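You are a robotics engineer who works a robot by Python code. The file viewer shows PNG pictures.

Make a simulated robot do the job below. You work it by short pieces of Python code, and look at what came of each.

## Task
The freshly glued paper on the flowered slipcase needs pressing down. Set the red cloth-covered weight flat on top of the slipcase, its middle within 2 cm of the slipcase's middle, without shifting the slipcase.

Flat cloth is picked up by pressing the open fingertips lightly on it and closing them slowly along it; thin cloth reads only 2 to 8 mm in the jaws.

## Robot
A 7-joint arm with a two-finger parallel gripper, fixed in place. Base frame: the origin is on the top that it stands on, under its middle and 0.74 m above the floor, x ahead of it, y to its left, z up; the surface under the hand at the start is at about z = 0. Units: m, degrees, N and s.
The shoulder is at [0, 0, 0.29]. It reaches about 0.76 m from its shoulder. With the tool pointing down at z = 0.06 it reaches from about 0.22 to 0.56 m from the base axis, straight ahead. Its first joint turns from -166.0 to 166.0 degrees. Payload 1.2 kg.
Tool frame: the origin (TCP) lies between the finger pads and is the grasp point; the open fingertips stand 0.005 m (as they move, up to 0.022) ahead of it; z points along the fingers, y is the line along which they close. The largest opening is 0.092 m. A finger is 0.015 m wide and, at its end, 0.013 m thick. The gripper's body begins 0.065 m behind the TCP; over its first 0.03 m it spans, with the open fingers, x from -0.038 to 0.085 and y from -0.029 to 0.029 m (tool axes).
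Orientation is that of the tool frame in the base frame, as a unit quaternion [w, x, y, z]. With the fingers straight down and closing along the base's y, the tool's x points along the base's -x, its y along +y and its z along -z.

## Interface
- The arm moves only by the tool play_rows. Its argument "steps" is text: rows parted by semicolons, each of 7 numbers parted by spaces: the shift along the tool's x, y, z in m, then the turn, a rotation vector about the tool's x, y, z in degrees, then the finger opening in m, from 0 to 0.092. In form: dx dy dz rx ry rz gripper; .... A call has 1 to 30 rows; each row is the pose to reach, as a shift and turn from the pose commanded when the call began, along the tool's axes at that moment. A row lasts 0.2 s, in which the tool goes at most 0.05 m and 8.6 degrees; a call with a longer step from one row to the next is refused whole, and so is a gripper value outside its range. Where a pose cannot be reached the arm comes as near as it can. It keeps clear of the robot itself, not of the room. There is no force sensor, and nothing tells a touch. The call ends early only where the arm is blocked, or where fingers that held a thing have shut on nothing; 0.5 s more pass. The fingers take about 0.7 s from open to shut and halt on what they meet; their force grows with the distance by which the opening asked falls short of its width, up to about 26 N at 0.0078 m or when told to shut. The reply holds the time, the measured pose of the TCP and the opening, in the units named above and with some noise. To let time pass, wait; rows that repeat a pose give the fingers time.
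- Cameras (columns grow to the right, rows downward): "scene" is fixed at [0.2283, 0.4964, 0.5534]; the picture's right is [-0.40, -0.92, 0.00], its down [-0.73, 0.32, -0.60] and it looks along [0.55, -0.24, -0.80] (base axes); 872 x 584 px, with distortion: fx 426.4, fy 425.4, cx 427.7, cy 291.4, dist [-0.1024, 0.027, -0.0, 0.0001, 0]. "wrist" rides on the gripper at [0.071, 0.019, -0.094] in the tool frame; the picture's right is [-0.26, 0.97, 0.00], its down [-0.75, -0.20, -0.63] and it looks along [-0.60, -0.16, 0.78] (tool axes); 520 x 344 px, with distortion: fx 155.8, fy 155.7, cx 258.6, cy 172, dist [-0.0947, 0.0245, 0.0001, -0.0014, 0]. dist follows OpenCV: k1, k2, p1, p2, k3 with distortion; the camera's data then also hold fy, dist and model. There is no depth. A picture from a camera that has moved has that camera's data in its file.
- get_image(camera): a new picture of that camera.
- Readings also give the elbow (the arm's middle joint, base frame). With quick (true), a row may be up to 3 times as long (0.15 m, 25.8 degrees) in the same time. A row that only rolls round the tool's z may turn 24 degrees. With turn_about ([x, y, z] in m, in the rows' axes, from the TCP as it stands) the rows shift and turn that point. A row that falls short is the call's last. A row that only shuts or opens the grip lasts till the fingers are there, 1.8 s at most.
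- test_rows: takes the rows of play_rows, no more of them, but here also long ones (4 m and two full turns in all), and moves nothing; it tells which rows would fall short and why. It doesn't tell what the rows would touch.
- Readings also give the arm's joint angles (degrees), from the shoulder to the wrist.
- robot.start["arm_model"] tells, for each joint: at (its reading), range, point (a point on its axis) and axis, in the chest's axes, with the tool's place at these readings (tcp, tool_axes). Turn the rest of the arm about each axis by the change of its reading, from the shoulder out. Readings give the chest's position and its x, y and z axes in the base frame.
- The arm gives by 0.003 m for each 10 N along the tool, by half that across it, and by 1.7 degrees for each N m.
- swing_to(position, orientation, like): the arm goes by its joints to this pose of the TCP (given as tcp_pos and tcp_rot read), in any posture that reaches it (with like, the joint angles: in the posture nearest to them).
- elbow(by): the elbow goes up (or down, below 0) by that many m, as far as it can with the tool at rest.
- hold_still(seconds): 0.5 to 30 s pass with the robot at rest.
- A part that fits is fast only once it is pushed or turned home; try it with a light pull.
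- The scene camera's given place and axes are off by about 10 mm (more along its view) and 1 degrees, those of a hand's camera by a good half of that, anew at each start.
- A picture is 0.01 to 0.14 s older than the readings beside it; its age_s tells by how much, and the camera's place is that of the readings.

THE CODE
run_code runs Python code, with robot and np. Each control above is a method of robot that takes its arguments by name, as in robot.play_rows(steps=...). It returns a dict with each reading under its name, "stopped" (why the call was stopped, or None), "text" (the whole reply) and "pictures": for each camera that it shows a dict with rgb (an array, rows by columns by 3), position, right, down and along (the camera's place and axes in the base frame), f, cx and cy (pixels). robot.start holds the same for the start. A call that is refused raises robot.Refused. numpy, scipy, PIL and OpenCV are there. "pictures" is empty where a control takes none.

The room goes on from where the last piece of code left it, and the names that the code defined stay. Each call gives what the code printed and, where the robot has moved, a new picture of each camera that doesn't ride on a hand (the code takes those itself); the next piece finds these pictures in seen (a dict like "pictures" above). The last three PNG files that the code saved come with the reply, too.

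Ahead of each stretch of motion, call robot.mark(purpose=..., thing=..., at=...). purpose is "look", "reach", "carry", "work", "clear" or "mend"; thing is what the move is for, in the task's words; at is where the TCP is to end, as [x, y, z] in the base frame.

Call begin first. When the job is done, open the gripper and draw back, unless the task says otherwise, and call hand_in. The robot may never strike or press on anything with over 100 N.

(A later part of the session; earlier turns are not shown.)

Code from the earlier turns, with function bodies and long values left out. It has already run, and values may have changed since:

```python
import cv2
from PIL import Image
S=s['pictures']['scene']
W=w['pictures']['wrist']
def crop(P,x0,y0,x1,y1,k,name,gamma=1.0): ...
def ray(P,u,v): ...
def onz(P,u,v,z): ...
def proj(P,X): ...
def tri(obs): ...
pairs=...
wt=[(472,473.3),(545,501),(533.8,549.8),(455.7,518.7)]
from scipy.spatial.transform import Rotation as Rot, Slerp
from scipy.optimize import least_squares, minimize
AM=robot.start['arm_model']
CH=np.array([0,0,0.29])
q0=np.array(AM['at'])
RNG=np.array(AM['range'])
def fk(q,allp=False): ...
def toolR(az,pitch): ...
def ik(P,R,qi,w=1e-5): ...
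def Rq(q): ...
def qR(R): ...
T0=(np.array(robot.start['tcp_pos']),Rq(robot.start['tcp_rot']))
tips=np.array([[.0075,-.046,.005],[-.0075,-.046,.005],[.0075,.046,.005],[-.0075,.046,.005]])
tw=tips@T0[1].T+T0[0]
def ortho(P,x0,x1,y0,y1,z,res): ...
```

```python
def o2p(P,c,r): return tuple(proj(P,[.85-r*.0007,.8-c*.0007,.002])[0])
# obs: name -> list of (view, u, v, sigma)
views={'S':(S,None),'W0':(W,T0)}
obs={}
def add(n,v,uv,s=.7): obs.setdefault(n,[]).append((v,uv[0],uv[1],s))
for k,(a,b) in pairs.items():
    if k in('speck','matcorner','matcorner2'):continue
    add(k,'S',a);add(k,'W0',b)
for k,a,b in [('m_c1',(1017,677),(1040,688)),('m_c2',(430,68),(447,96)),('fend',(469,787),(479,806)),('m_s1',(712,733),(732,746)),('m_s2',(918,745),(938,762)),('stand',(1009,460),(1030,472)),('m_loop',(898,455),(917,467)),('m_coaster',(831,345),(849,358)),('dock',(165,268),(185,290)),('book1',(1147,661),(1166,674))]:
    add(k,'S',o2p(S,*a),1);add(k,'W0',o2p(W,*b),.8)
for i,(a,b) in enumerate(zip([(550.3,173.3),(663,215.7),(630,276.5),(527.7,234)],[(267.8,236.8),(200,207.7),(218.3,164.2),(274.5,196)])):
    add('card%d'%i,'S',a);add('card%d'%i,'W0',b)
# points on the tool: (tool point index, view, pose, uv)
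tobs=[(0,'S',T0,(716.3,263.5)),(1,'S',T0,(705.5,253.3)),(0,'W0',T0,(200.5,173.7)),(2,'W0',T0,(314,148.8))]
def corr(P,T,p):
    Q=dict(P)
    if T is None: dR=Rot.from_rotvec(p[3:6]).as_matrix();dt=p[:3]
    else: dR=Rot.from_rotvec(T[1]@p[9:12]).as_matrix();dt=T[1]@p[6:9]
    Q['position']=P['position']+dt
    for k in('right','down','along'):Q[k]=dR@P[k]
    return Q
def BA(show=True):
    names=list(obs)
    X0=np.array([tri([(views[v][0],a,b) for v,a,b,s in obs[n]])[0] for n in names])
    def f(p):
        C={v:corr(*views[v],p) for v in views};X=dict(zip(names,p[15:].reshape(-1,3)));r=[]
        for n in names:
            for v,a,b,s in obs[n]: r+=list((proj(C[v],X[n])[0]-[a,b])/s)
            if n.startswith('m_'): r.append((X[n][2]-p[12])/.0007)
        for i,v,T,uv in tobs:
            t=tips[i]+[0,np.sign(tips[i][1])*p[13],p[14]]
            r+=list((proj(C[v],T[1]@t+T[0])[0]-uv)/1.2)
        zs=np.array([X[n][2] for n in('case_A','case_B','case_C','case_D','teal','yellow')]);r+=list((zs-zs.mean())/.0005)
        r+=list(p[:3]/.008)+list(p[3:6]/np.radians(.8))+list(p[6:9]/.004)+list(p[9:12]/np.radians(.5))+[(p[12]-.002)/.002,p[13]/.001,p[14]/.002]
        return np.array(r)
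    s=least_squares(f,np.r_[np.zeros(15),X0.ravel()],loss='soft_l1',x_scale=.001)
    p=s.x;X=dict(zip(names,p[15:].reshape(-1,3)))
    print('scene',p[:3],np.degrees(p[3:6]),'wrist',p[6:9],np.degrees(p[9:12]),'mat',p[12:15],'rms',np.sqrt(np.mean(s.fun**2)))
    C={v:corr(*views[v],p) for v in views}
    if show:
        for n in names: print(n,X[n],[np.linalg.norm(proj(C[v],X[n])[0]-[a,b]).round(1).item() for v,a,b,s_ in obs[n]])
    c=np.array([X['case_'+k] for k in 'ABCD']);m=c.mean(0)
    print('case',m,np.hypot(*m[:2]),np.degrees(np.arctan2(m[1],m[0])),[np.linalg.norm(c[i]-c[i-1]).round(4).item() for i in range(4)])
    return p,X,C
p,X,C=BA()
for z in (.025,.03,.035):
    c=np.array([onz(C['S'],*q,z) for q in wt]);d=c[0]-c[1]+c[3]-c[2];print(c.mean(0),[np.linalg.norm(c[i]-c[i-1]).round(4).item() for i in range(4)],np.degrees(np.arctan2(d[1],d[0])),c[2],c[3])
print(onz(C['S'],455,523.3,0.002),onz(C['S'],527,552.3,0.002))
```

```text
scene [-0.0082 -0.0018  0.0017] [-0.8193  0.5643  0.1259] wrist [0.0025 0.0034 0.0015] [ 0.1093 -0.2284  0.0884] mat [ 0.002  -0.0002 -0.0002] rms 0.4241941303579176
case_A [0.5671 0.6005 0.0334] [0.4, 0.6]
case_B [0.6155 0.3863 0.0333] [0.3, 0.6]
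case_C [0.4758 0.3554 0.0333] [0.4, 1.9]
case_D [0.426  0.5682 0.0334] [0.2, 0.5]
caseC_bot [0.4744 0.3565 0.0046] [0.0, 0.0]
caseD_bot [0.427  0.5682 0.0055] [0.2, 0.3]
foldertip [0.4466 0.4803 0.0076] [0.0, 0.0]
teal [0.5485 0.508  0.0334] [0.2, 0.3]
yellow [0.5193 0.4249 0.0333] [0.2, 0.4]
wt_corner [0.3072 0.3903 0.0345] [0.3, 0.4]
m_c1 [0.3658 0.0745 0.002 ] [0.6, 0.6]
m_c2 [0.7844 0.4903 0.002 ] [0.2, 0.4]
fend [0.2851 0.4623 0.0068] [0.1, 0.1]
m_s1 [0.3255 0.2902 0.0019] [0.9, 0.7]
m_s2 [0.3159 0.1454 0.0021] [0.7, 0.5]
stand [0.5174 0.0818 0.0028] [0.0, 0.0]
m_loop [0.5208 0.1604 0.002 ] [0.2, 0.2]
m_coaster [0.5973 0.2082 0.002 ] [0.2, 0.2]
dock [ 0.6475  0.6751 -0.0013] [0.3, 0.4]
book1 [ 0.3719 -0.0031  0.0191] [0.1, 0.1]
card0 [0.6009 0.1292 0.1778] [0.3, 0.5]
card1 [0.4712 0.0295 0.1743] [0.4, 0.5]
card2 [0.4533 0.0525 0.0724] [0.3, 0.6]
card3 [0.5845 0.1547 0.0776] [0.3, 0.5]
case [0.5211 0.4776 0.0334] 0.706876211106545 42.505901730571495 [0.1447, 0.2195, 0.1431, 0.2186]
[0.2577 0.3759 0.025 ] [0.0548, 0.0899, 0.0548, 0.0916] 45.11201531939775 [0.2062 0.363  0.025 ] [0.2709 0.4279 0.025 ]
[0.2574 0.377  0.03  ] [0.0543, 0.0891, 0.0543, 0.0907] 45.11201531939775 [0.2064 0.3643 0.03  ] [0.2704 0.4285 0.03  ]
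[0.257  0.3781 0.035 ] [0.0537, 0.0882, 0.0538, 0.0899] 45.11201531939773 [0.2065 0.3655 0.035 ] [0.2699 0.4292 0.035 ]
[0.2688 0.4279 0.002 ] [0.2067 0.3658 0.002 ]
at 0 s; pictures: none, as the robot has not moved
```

```python
def rows(cur,poses):
    P0,R0=cur;out=[]
    for P,R,g in poses:
        d=R0.T@(P-P0);rv=np.degrees(Rot.from_matrix(R0.T@R).as_rotvec())
        out.append(' '.join('%.5f'%v for v in d)+' '+' '.join('%.3f'%v for v in rv)+' %.4f'%g)
    return '; '.join(out)
def u(az): return np.array([np.cos(np.radians(az)),np.sin(np.radians(az)),0])
Z=np.array([0,0,1.])
PITCH=34
Rg=toolR(45.1,PITCH);Pg=np.array([.257,.378,.023])-.004*u(45.1)
Ppre=Pg-.025*u(45.1)+.06*Z
Rp=toolR(42.5,PITCH);Pp=.703*u(42.5)+.055*Z
t=robot.test_rows(steps=rows(T0,[(Ppre,Rg,.092),(Pg,Rg,.092),(Pg+.06*Z,Rg,.092),(Pp+.025*Z,Rp,.092),(Pp,Rp,.092),(Pp+.004*u(42.5),Rp,.092),(Pp+.008*u(42.5),Rp,.092)]))
print(t['text'])
qpre,e1,e2=ik(Ppre,Rg,np.array([-61,55,4,115,27,-50,-150.]));print(qpre,e1,e2)
for s_ in np.linspace(0,1,11):
    P,R,pts=fk(q0+(qpre-q0)*s_,True);print(P,pts[3],pts[5],P+R@[.085,.02,-.09])
q=qpre
for P,R in [(Pg,Rg),(Pg+.06*Z,Rg),((Pg+Pp)/2+.05*Z,toolR(44,PITCH)),(Pp+.025*Z,Rp),(Pp,Rp)]:
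    q,e1,e2=ik(P,R,q);print(q.round(1),e1,e2)
```

```text
would fall short: row 1, 3 (row 1: joint 5, 7 at its end (1 is at the shoulder); short by 0.014 m and 7.0 degrees; another posture of the arm reaches the last pose)
[ -64.8742   49.7364    5.3108  130.414    34.3637  -49.6492 -142.4887] 9.049616499461746e-07 0.0003687449237982038
[0.3502 0.1734 0.2636] [0.12   0.06   0.5489] [0.3502 0.1734 0.4596] [0.2652 0.1934 0.3536]
[0.3563 0.1998 0.2292] [0.1264 0.0745 0.542 ] [0.3387 0.1966 0.4244] [0.2616 0.1906 0.3109]
[0.3587 0.223  0.1976] [0.1311 0.0899 0.5344] [0.3227 0.217  0.3902] [0.2639 0.1848 0.2703]
[0.3578 0.2434 0.1695] [0.134  0.106  0.5263] [0.3029 0.2341 0.3574] [0.2725 0.1791 0.2352]
[0.3535 0.2617 0.1453] [0.1349 0.1226 0.5176] [0.28   0.2473 0.3264] [0.2861 0.177  0.2086]
[0.3458 0.2786 0.1254] [0.1339 0.1394 0.5084] [0.2547 0.2565 0.2975] [0.3014 0.1821 0.1919]
[0.3344 0.2949 0.1097] [0.1309 0.1562 0.4986] [0.228  0.2615 0.2709] [0.3136 0.1969 0.1852]
[0.3185 0.3111 0.0982] [0.1259 0.1728 0.4883] [0.2006 0.2623 0.247 ] [0.3171 0.2221 0.1865]
[0.2973 0.3274 0.0904] [0.119  0.1889 0.4776] [0.1733 0.2592 0.2259] [0.3065 0.2554 0.1927]
[0.2702 0.3432 0.0855] [0.1102 0.2044 0.4664] [0.1468 0.2524 0.2078] [0.2781 0.2918 0.1996]
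[0.2365 0.3575 0.083 ] [0.0996 0.219  0.4547] [0.1218 0.2424 0.1926] [0.2316 0.3242 0.2038]
[ -63.9   62.7    3.6  118.9   31.6  -52.2 -145. ] 5.480907882699448e-07 8.430877740807014e-05
[ -63.    50.     4.1  125.    27.8  -46.5 -149.9] 5.298340815876049e-07 0.0002874004905619603
[ -53.    57.1   -4.5   95.1    3.7  -27.7 -171.5] 1.6237316901925805e-06 0.0007167773993674943
[ -44.8   82.7   -8.6   37.4   -3.8    3.9 -172. ] 8.142731544198349e-06 0.0012096179665145824
[ -44.4   87.7   -8.4   32.    -3.3    4.1 -171.9] 9.415764829968019e-07 8.268167842646979e-05
at 0 s; pictures: scene
```

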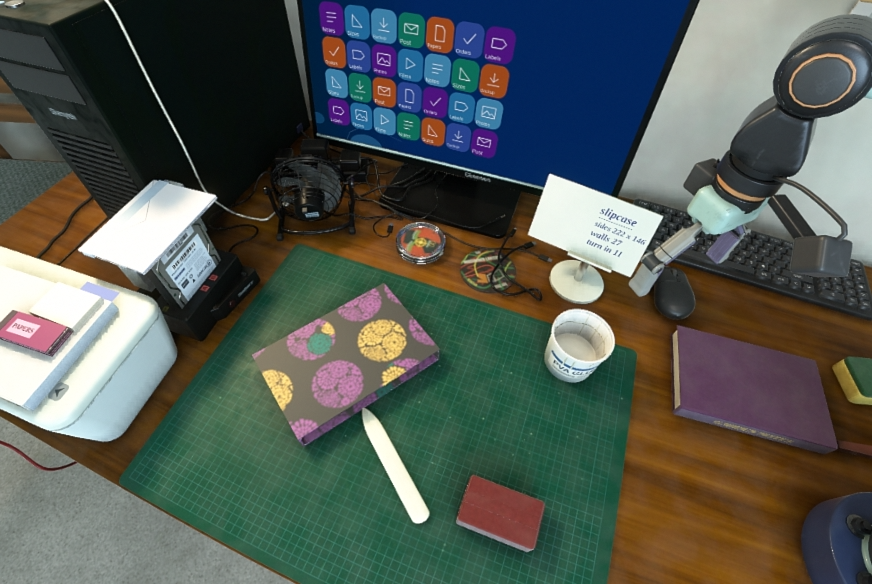

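```python
robot.mark(purpose='reach',thing='red cloth-covered weight',at=Pg.round(4).tolist())
r=robot.swing_to(position=Ppre.tolist(),orientation=qR(Rg),like=qpre.tolist())
print(r['text'])
T1=(np.array(r['tcp_pos']),Rq(r['tcp_rot']))
W1=robot.get_image(camera='wrist')['pictures']['wrist'];S1=robot.get_image(camera='scene')['pictures']['scene']
crop(W1,0,0,520,344,3,'w.png')
```

```text
t: 3.6
tcp_pos: [0.236, 0.3586, 0.0828]
tcp_rot: [-0.181, 0.815, 0.34, 0.433]
opening: 0.092
joint angles: [-65.4, 49.7, 4.4, 130.6, 33.6, -50.0, -142.7]
elbow: [0.0991, 0.2225, 0.4514]
chest position: [-0.0002, 0.0, 0.2902]
chest axes: [[1.0, 0.0, 0.0], [0.0, 1.0, 0.0], [0.0, 0.0, 1.0]]
at 4 s; pictures: scene, w.png
```

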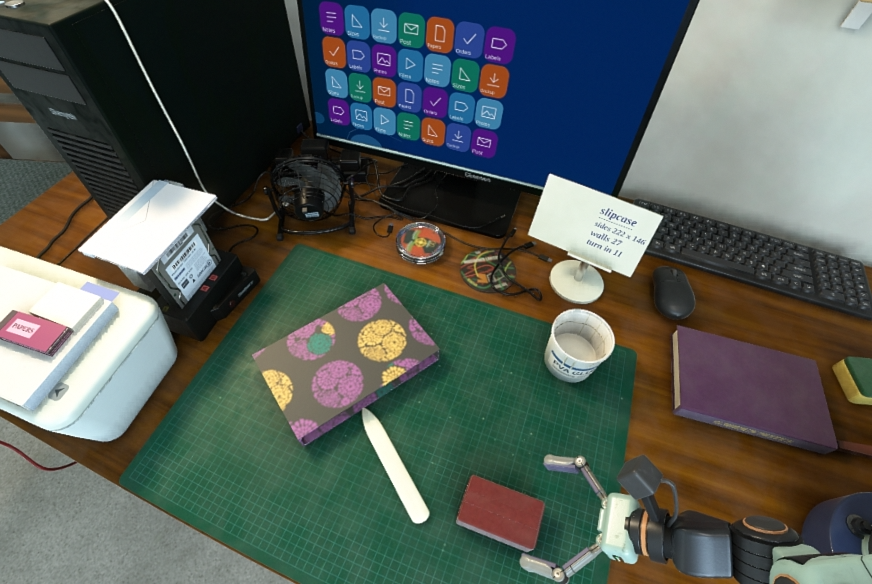

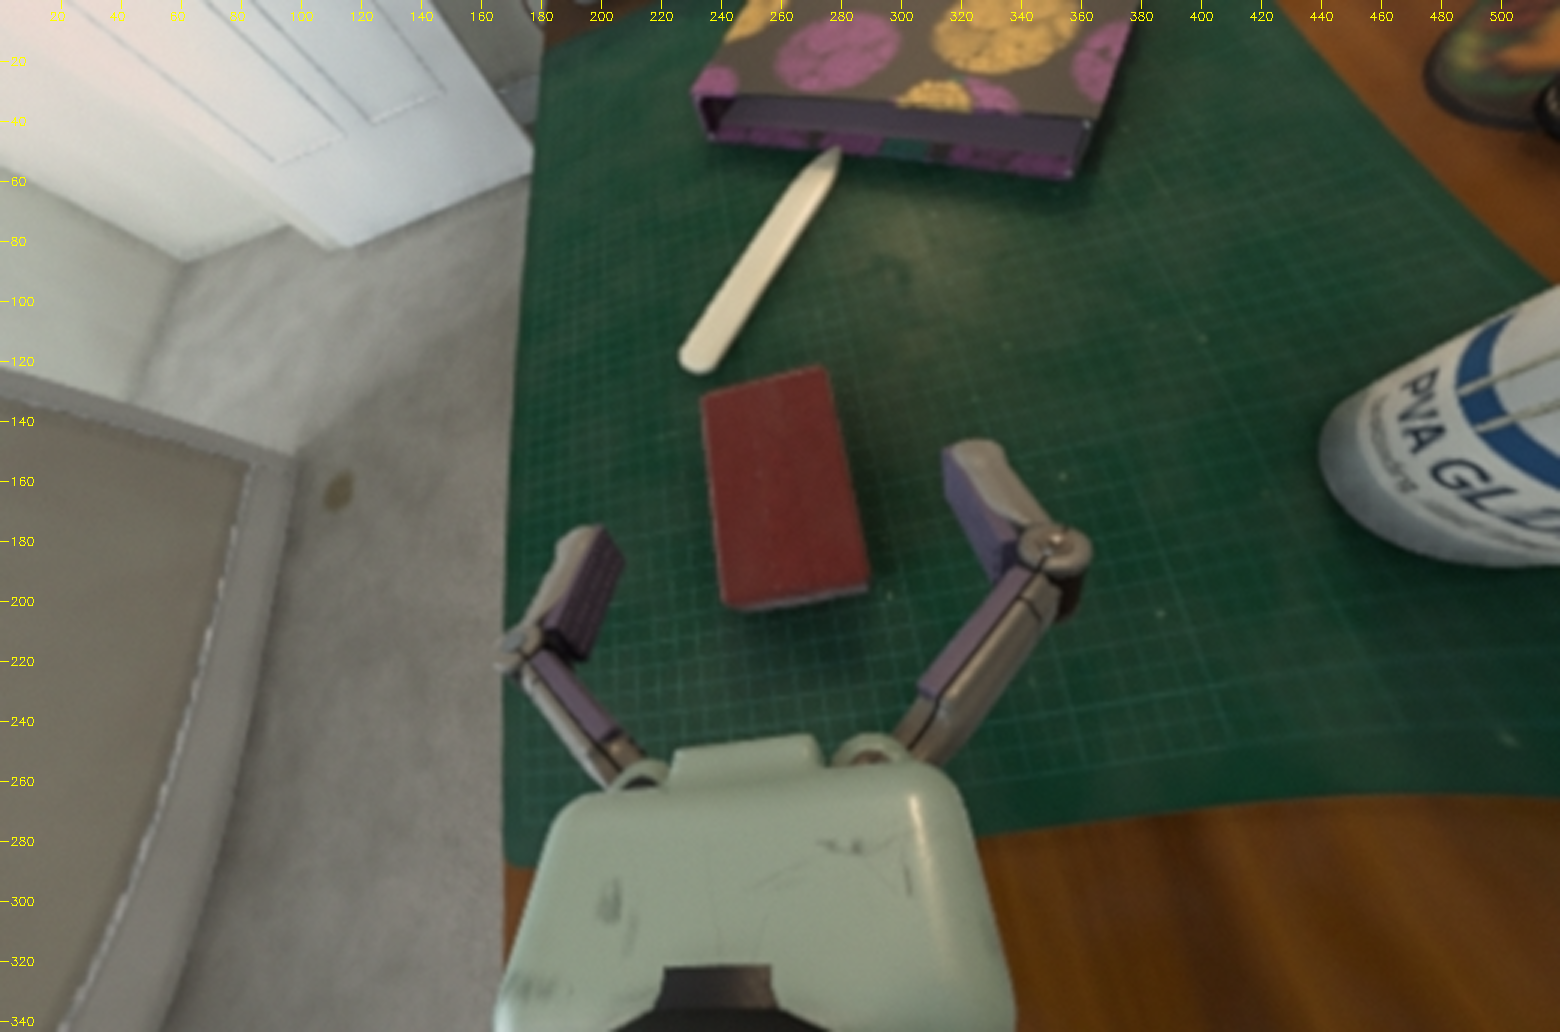

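```python
crop(W1,215,105,315,215,10,'a.png',.7)
crop(W1,220,0,390,80,8,'b.png',.7)
crop(S1,500,440,620,584,8,'c.png',.8)
```

```text
at 4 s; pictures: a.png, b.png, c.png
```

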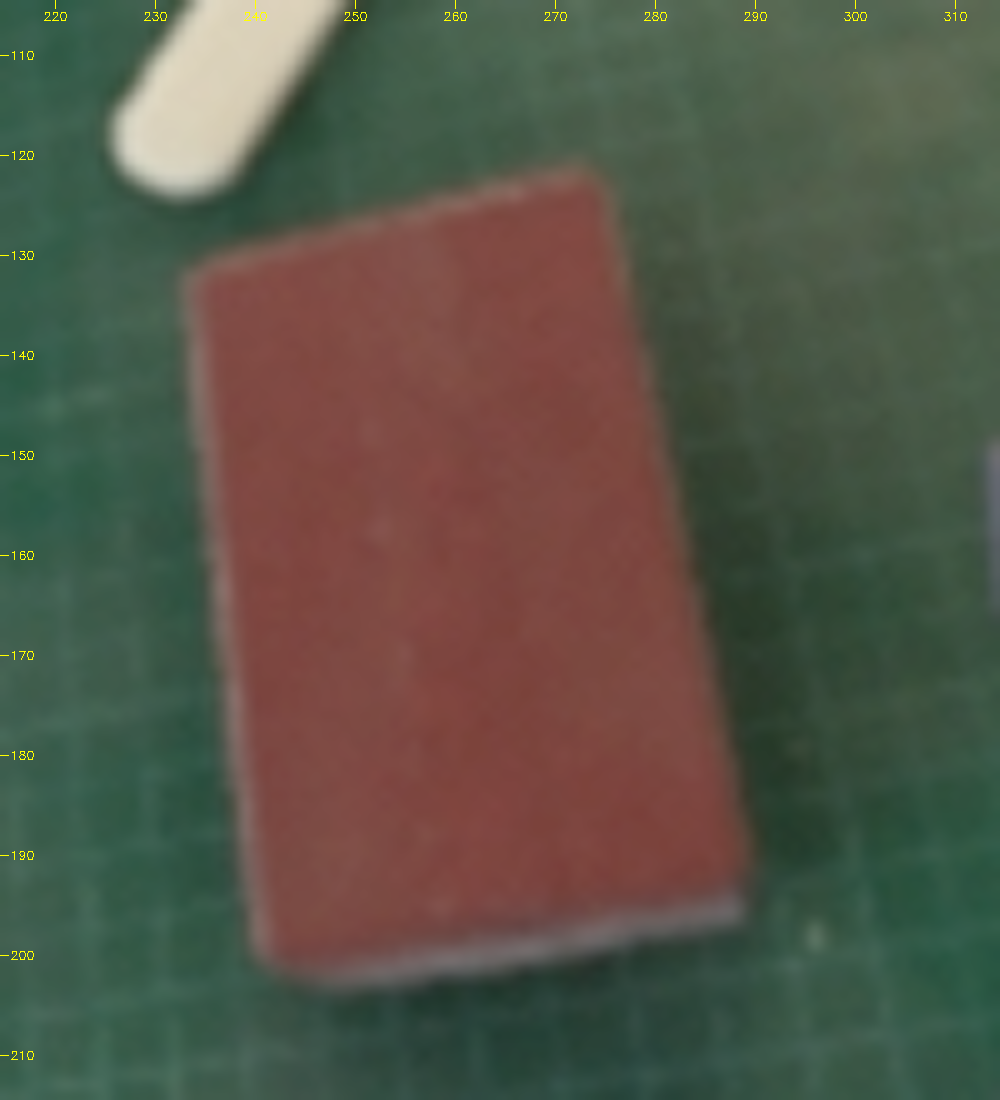

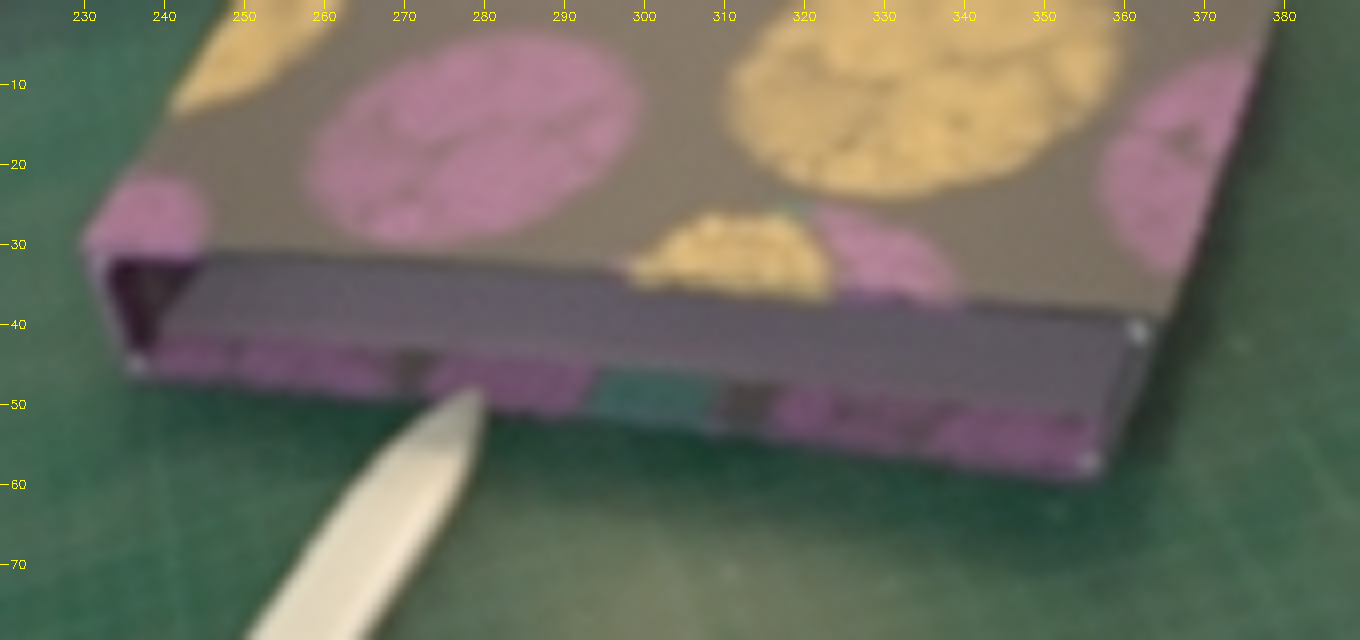

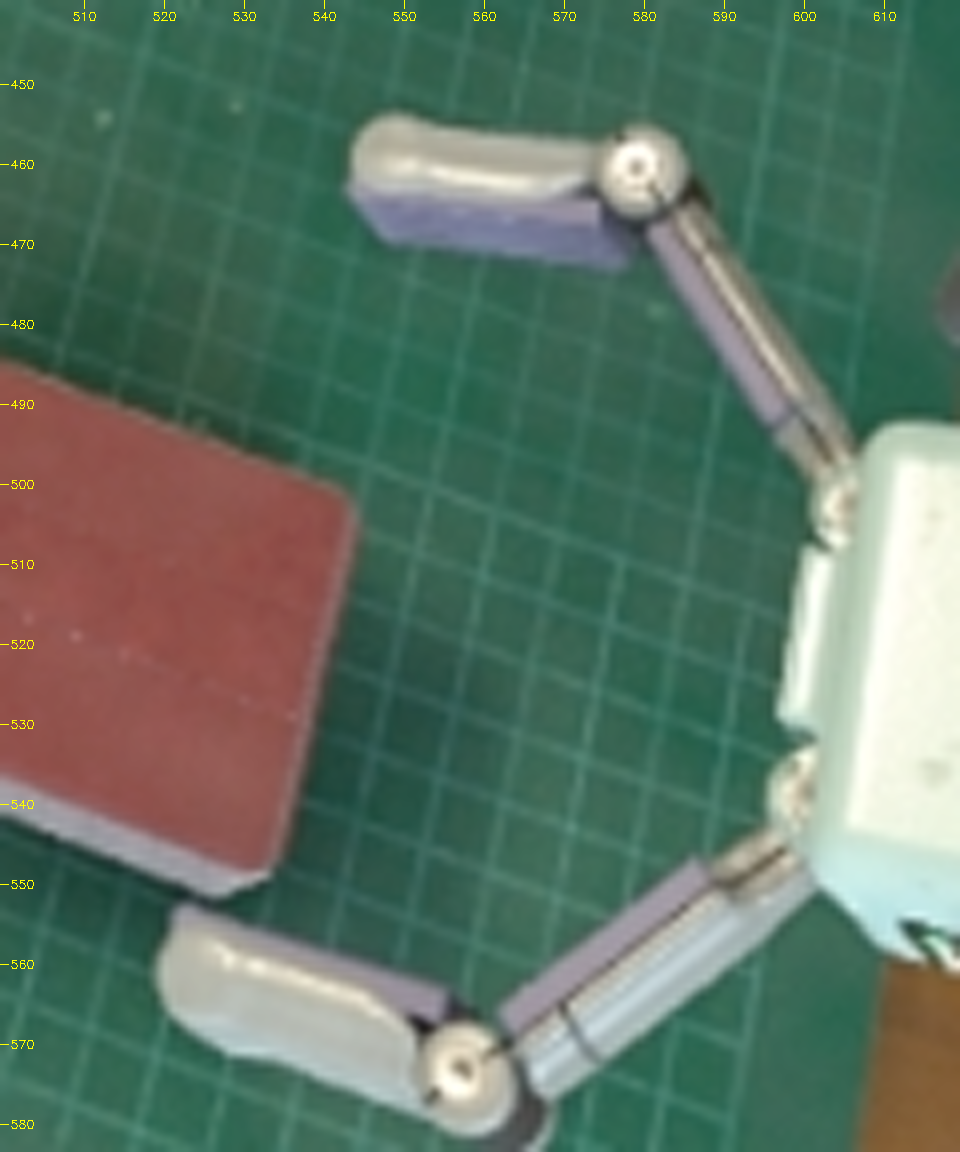

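```python
views['W1']=(W1,T1)
add('wt_corner','W1',(274.8,120))
for n,a,b in [('wt1',wt[1],(290.5,193)),('wt2',wt[2],(239.6,201.8)),('wt3',wt[3],(232.5,131)),('m_s3',(512.5,454),(296,198)),('ydot',(393.8,341.6),(339.8,14.5))]:
    if n=='m_s3': print(onz(C['S'],*a,.002),onz(C['S'],529,452.7,.002),onz(C['S'],581.5,478.3,.002),onz(corr(W1,T1,p),*b,.002));continue
    add(n,'S',a);add(n,'W1',b)
add('case_D','W1',(229.7,29.5));add('case_C','W1',(365.5,39.2));add('caseC_bot','W1',(357,59.5));add('caseD_bot','W1',(235,46.5));add('foldertip','W1',(279,48))
tobs+=[(2,'S',T1,(542.6,463)),(3,'S',T1,(547.8,469.8)),(0,'S',T1,(521.5,552))]
p,X,C=BA()
c=np.array([X[n] for n in('wt_corner','wt1','wt2','wt3')]);d=c[0]-c[1]+c[3]-c[2]
print(c.mean(0),[np.linalg.norm(c[i]-c[i-1]).round(4).item() for i in range(4)],np.degrees(np.arctan2(d[1],d[0])))
for i,v,T,uv in tobs: print(proj(C[v],T[1]@tips[i]+T[0])[0]-uv)
for nm,a,b in [('knuckleR',(579,460.3),(351.5,180.5)),('knuckleL',(557.3,573),(170.5,213)),('rootR',(606,503),(289.5,253.5)),('rootL',(601.5,538.5),(213,261)),('padrear',(556,563.3),(180.5,209))]:
    x,e=tri([(C['S'],*a),(C['W1'],*b)]);x0,e0=None,None;print(nm,T1[1].T@(x-T1[0]),e)
```

```text
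[0.3128 0.3251 0.002 ] [0.3054 0.3047 0.002 ] [0.2497 0.2604 0.002 ] [0.2456 0.3272 0.002 ]
scene [-0.0115  0.0041  0.0092] [-0.6786  0.4381  0.1231] wrist [ 0.0034  0.0031 -0.0008] [-0.2152 -0.333  -0.0248] mat [ 0.001   0.0002 -0.0013] rms 0.4592769681322618
case_A [0.5711 0.6096 0.0327] [0.4, 0.7]
case_B [0.62   0.3917 0.0325] [0.3, 0.7]
case_C [0.4775 0.3602 0.0324] [0.6, 1.8, 0.2]
case_D [0.4278 0.5767 0.0327] [0.5, 0.4, 0.7]
caseC_bot [0.4769 0.361  0.0026] [0.2, 0.0, 0.2]
caseD_bot [0.4284 0.5772 0.0031] [0.6, 0.2, 0.6]
foldertip [0.4486 0.4872 0.0059] [0.1, 0.0, 0.1]
teal [0.552  0.5154 0.0325] [0.1, 0.3]
yellow [0.5223 0.4308 0.0325] [0.2, 0.4]
wt_corner [0.307  0.3956 0.033 ] [0.7, 0.5, 0.4]
m_c1 [0.366  0.0756 0.001 ] [0.7, 0.7]
m_c2 [0.7922 0.4977 0.0009] [0.2, 0.4]
fend [0.2843 0.4691 0.004 ] [0.0, 0.0]
m_s1 [0.3255 0.2937 0.0008] [1.5, 0.9]
m_s2 [0.3157 0.1472 0.001 ] [0.3, 0.2]
stand [0.5198 0.0828 0.0015] [0.0, 0.0]
m_loop [0.5233 0.1624 0.001 ] [0.2, 0.2]
m_coaster [0.601  0.2109 0.0009] [0.2, 0.2]
dock [ 0.6521  0.6852 -0.0012] [0.3, 0.4]
book1 [ 0.3719 -0.0019  0.0192] [0.1, 0.1]
card0 [0.6053 0.1294 0.1781] [0.2, 0.3]
card1 [0.4725 0.0293 0.1752] [0.2, 0.3]
card2 [0.4545 0.0532 0.0721] [0.3, 0.6]
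card3 [0.5884 0.156  0.0768] [0.3, 0.6]
wt1 [0.2431 0.3316 0.0319] [0.1, 0.1]
wt2 [0.204  0.3708 0.0345] [0.1, 0.1]
wt3 [0.2685 0.4352 0.0327] [0.2, 0.2]
ydot [0.5131 0.4155 0.0329] [0.2, 0.1]
case [0.5241 0.4846 0.0326] 0.7137884087930417 42.753717009789106 [0.1471, 0.2234, 0.1459, 0.2221]
[0.2557 0.3833 0.033 ] [0.0552, 0.0904, 0.0554, 0.0911] 44.98576461760624
[-0.8973  0.8682]
[-0.9199  0.6452]
[ 0.4846 -0.9338]
[-1.1461 -1.3029]
[-1.082   1.2969]
[-1.6262  0.0178]
[-1.1996  0.1725]
knuckleR [ 0.0071  0.0569 -0.0348] [np.float64(0.0004222812242180137), np.float64(0.00042228122421803427)]
knuckleL [ 0.0087 -0.0546 -0.0355] [np.float64(8.235040428891542e-05), np.float64(8.235040428894196e-05)]
rootR [ 0.0066  0.0177 -0.0681] [np.float64(0.00019074897001364512), np.float64(0.0001907489700136463)]
rootL [ 0.0091 -0.0158 -0.0692] [np.float64(0.0006256620878184475), np.float64(0.0006256620878184205)]
padrear [ 0.0092 -0.0472 -0.0333] [np.float64(0.0005069391163190449), np.float64(0.000506939116319134)]
at 4 s; pictures: none, as the robot has not moved
```

```python
WC=np.array([.2557,.3833,0]);CC=np.array([.5241,.4846,0]);PITCH=31
cur=(Ppre,Rg)
Rg2=toolR(45,PITCH);Pg=WC-.005*u(45)+.022*Z
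def ease(t): return t*t*(3-2*t)
def slerp(A,B,s): return A@Rot.from_rotvec(s*Rot.from_matrix(A.T@B).as_rotvec()).as_matrix()
N=7
poses=[(Ppre+(Pg-Ppre)*ease(i/N),slerp(Rg,Rg2,ease(i/N)),.092-.016*i/N) for i in range(1,N+1)]
Rp=toolR(41.5,PITCH);Pp=CC-.007*u(41.5)+.0536*Z
t=robot.test_rows(steps=rows(cur,poses+[(Pg+.06*Z+.03*u(30),Rg2,.05),(Pp+.02*Z,Rp,.05),(Pp,Rp,.05),(Pp-.003*Z,Rp,.05)]))
print(t['text'])
if 'would fall short' not in t['text']:
    robot.mark(purpose='reach',thing='red cloth-covered weight',at=Pg.round(4).tolist())
    r=robot.play_rows(steps=rows(cur,poses+[(Pg,Rg2,0)]));cur=(Pg,Rg2)
    print(r['text'],Pg,qR(Rg2))
    T2=(np.array(r['tcp_pos']),Rq(r['tcp_rot']))
    W2=robot.get_image(camera='wrist')['pictures']['wrist'];S2=robot.get_image(camera='scene')['pictures']['scene']
    crop(W2,0,0,520,344,3,'w.png');crop(S2,440,440,640,584,6,'a.png',.8)
```

```text
every row is in reach
t: 6.4
tcp_pos: [0.2528, 0.3797, 0.023]
tcp_rot: [-0.189, 0.805, 0.333, 0.453]
opening: 0.0555
joint angles: [-66.5, 64.8, 3.1, 118.1, 37.7, -54.3, -138.0]
elbow: [0.1088, 0.2528, 0.3876]
joints allow a turn about the tool's z of: [360.0, -40.0]
chest position: [-0.0002, 0.0, 0.2902]
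chest axes: [[1.0, 0.0, 0.0], [0.0, 1.0, 0.0], [0.0, 0.0, 1.0]] [0.2522 0.3798 0.022 ] [-0.18844233815783187, 0.8041038134834902, 0.3330707051007872, 0.4549400485059347]
at 6 s; pictures: scene, w.png, a.png
```

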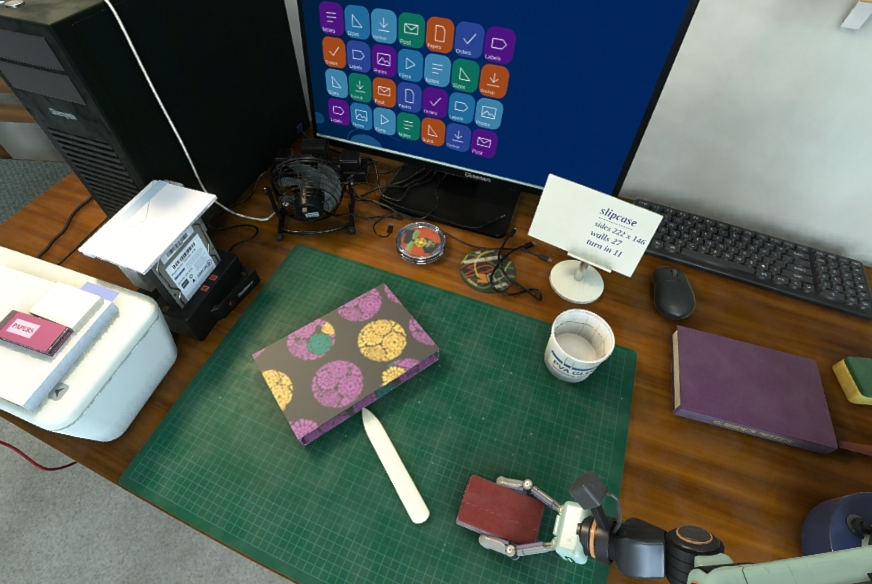

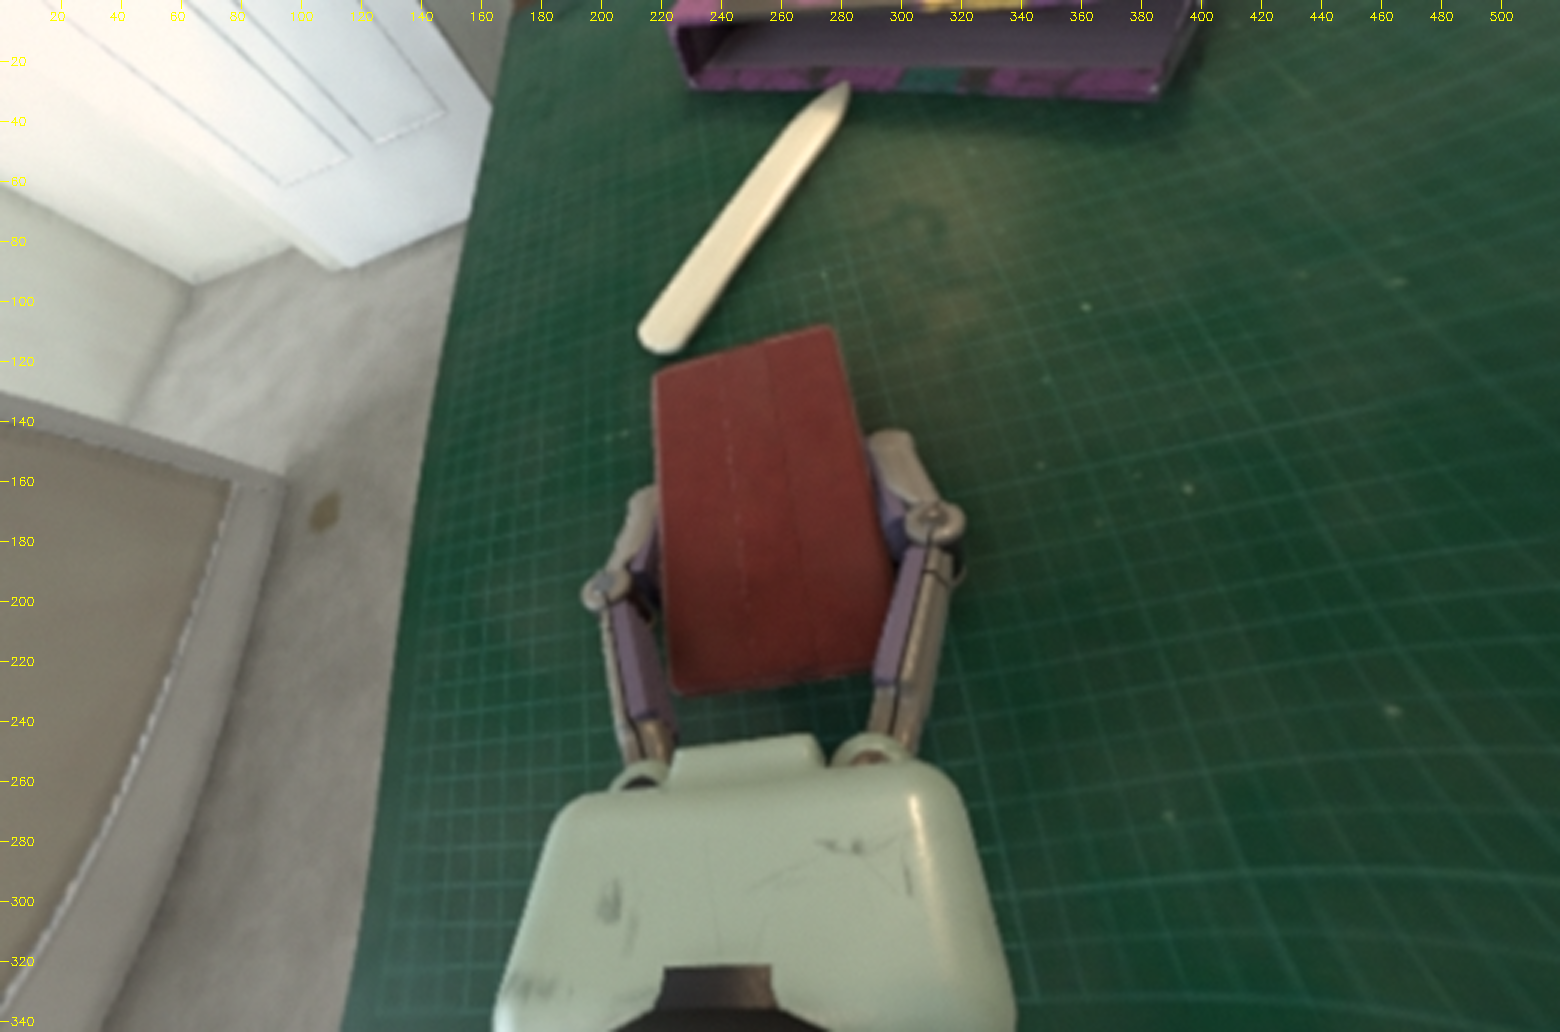

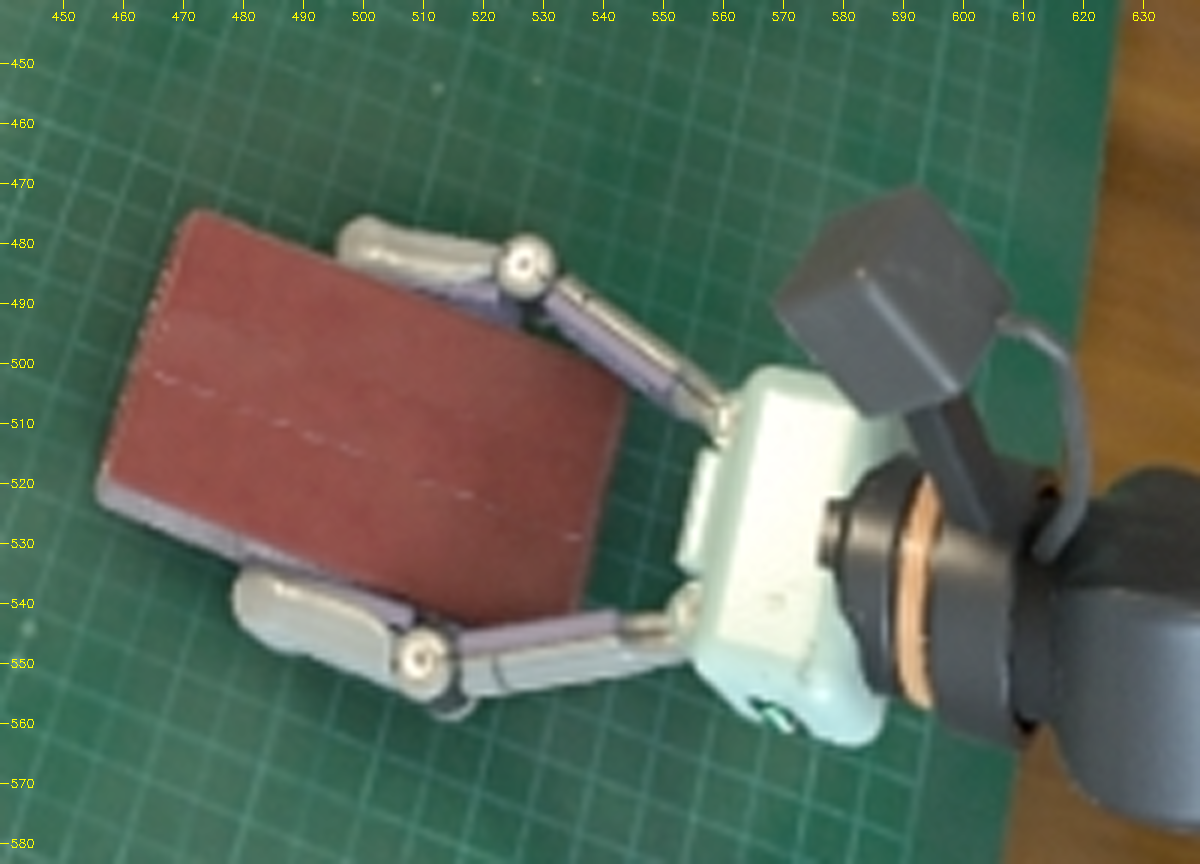

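```python
C2=corr(W2,T2,p)
crop(W2,185,100,330,260,8,'w.png',.6);crop(S2,470,465,570,565,12,'a.png',.7)
for nm,a,b in [('knuckleR',(527,483.3),(311,172)),('knuckleL',(509.7,549.3),(200,195)),('padrearL',(508.2,540.4),(212,193)),('linkpadL0',(516,544.5),(210,199)),('linkpadL1',(542,541),(222,238))]:
    x,e=tri([(C['S'],*a),(C2,*b)]);print(nm,T2[1].T@(x-T2[0]),x,np.round(e,4))
for b in [(277,107),(216.5,123.5),(224,232)]:
    x=onz(C2,*b,.033);print(x,T2[1].T@(x-T2[0]))
```

```text
knuckleR [ 0.0105  0.0367 -0.0228] [0.2689 0.3438 0.0437] [0.0009 0.0009]
knuckleL [ 0.0094 -0.0379 -0.0221] [0.2161 0.3966 0.0426] [0.0004 0.0004]
padrearL [ 0.0071 -0.0301 -0.0181] [0.2232 0.3926 0.0385] [0.0011 0.0011]
linkpadL0 [ 0.0071 -0.0307 -0.0261] [0.218  0.3881 0.0426] [0.0009 0.0009]
linkpadL1 [ 0.0013 -0.0194 -0.0518] [0.2083 0.3625 0.051 ] [0.0002 0.0002]
[0.3083 0.3961 0.033 ] [0.0349 0.0276 0.0382]
[0.2698 0.435  0.033 ] [ 0.035  -0.0271  0.0386]
[0.2061 0.3698 0.033 ] [-0.0122 -0.0261 -0.0394]
at 6 s; pictures: w.png, a.png
```

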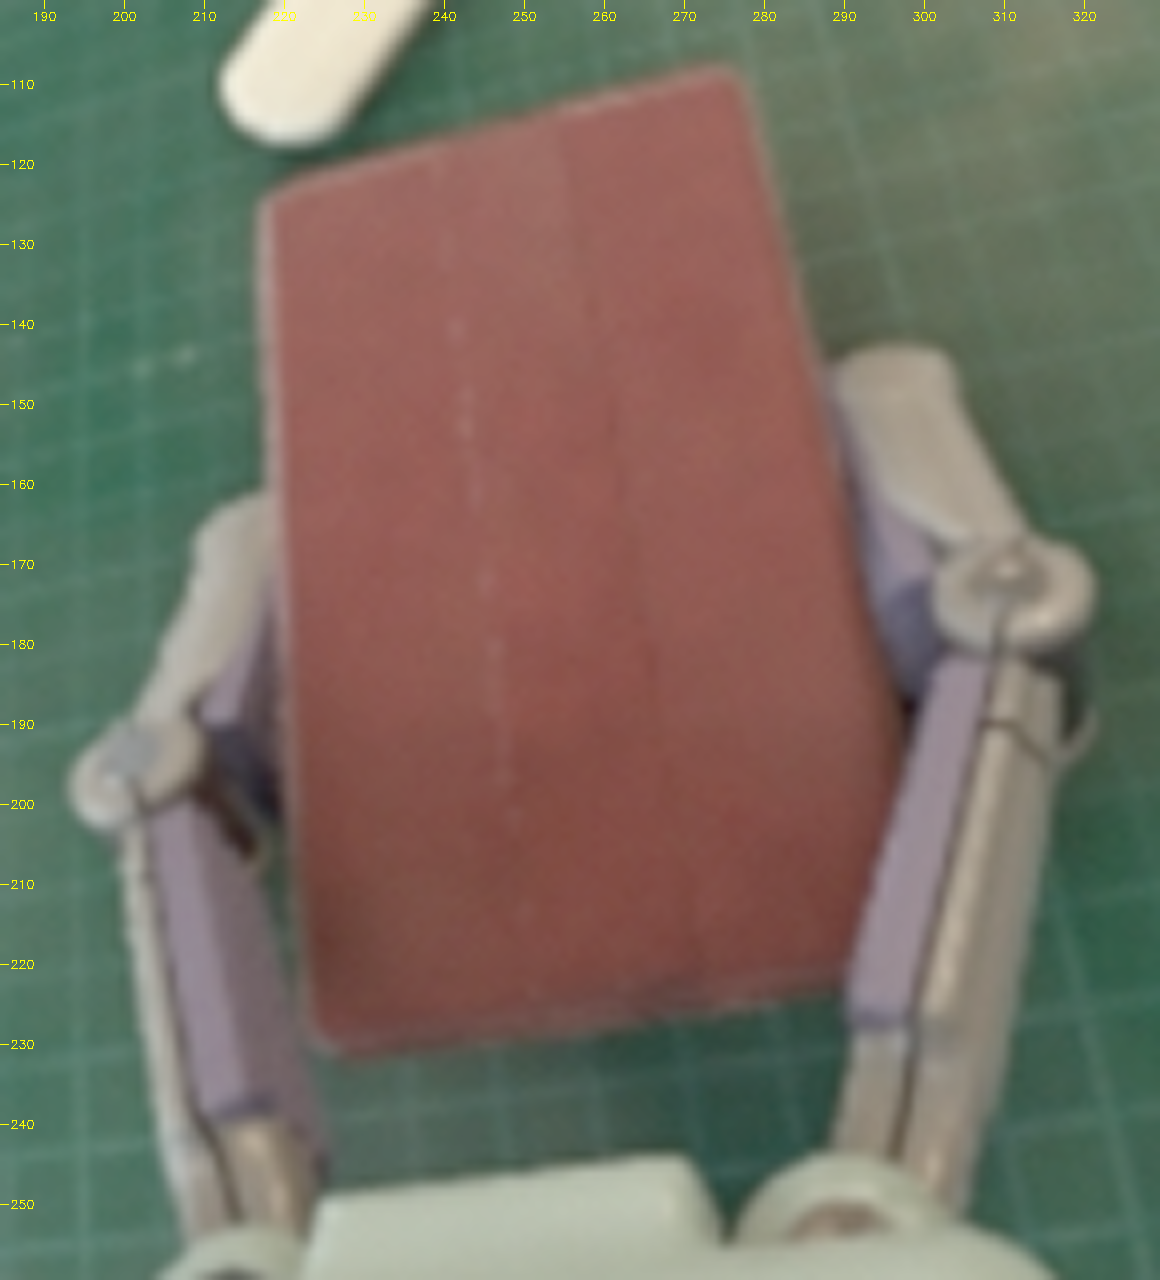

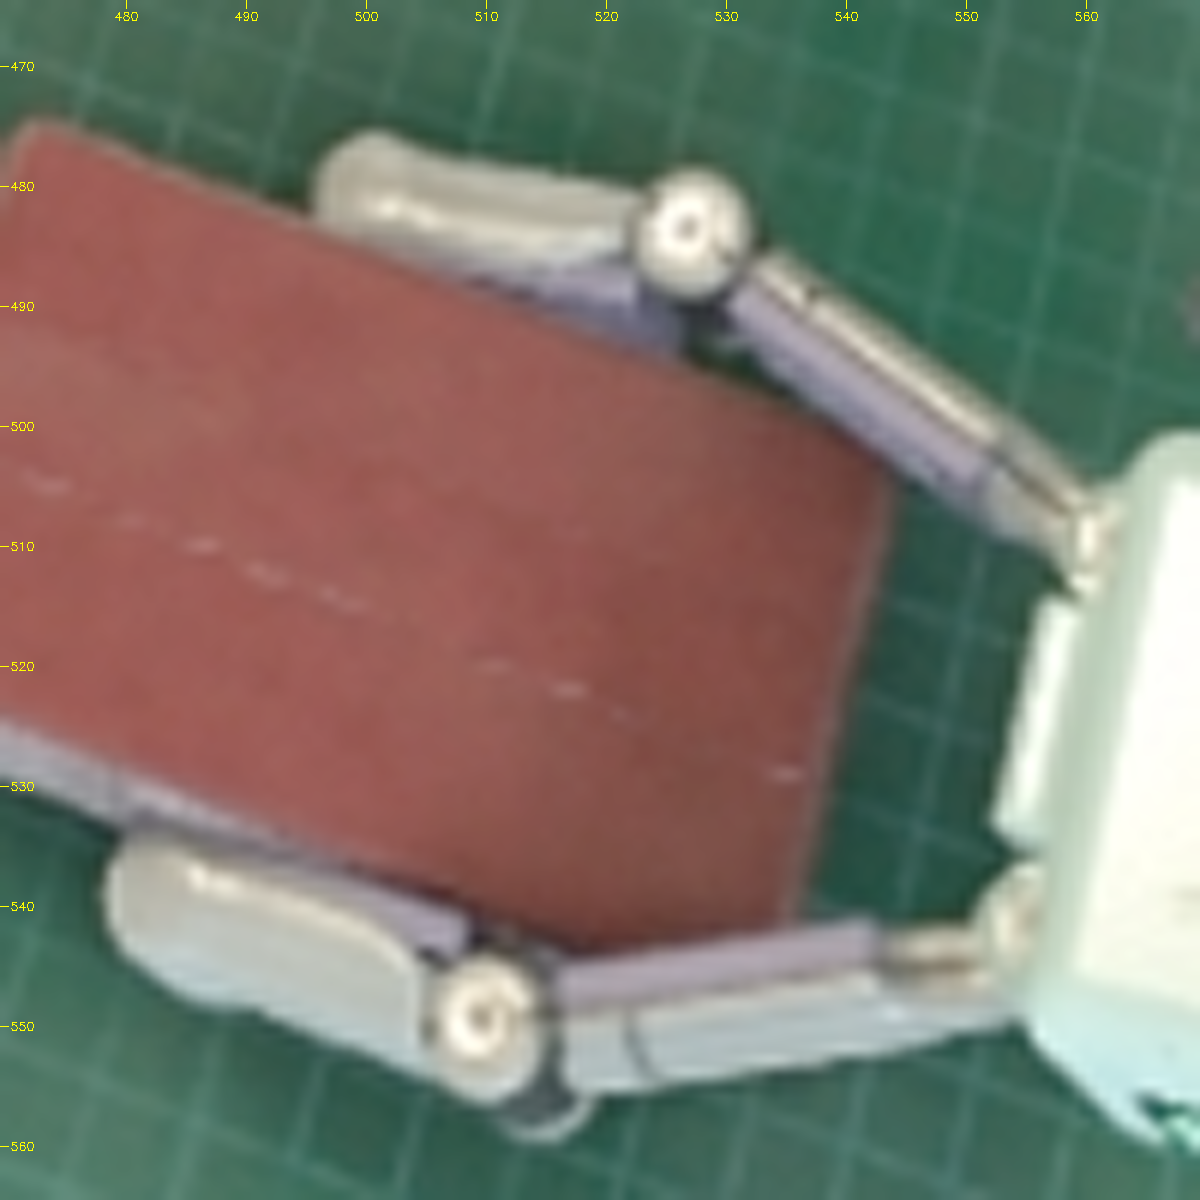

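```python
robot.mark(purpose='carry',thing='red cloth-covered weight',at=Pp.round(4).tolist())
def bez(pts,t):
    pts=[np.array(q) for q in pts]
    while len(pts)>1: pts=[a+(b-a)*t for a,b in zip(pts,pts[1:])]
    return pts[0]
dirc=(Pp-Pg)*[1,1,0];dirc/=np.linalg.norm(dirc)
Pl=Pg+.04*Z+.02*dirc
N=5
poses=[(bez([Pg,Pg+.025*Z,Pl],ease(i/N)),Rg2,0) for i in range(1,N+1)]
r=robot.play_rows(steps=rows(cur,poses));cur=(Pl,Rg2)
print(r['text'],Pl)
T3=(np.array(r['tcp_pos']),Rq(r['tcp_rot']))
W3=robot.get_image(camera='wrist')['pictures']['wrist'];S3=robot.get_image(camera='scene')['pictures']['scene']
crop(W3,185,100,330,260,8,'w.png',.6);crop(S3,440,440,640,584,6,'a.png',.8)
print(np.degrees(np.arcsin(-T2[1][2,2])),np.degrees(np.arcsin(-T3[1][2,2])))
```

```text
t: 7.9
tcp_pos: [0.271, 0.3857, 0.0621]
tcp_rot: [-0.188, 0.806, 0.334, 0.452]
opening: 0.0555
joint angles: [-64.5, 56.5, 0.7, 119.3, 27.3, -49.8, -148.3]
elbow: [0.11, 0.2366, 0.423]
joints allow a turn about the tool's z of: [360.0, -30.0]
chest position: [-0.0002, 0.0, 0.2902]
chest axes: [[1.0, 0.0, -0.0001], [0.0, 1.0, -0.0001], [0.0001, 0.0001, 1.0]] [0.2709 0.3868 0.062 ]
31.202532617087414 31.40648724366708
at 8 s; pictures: scene, w.png, a.png
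```

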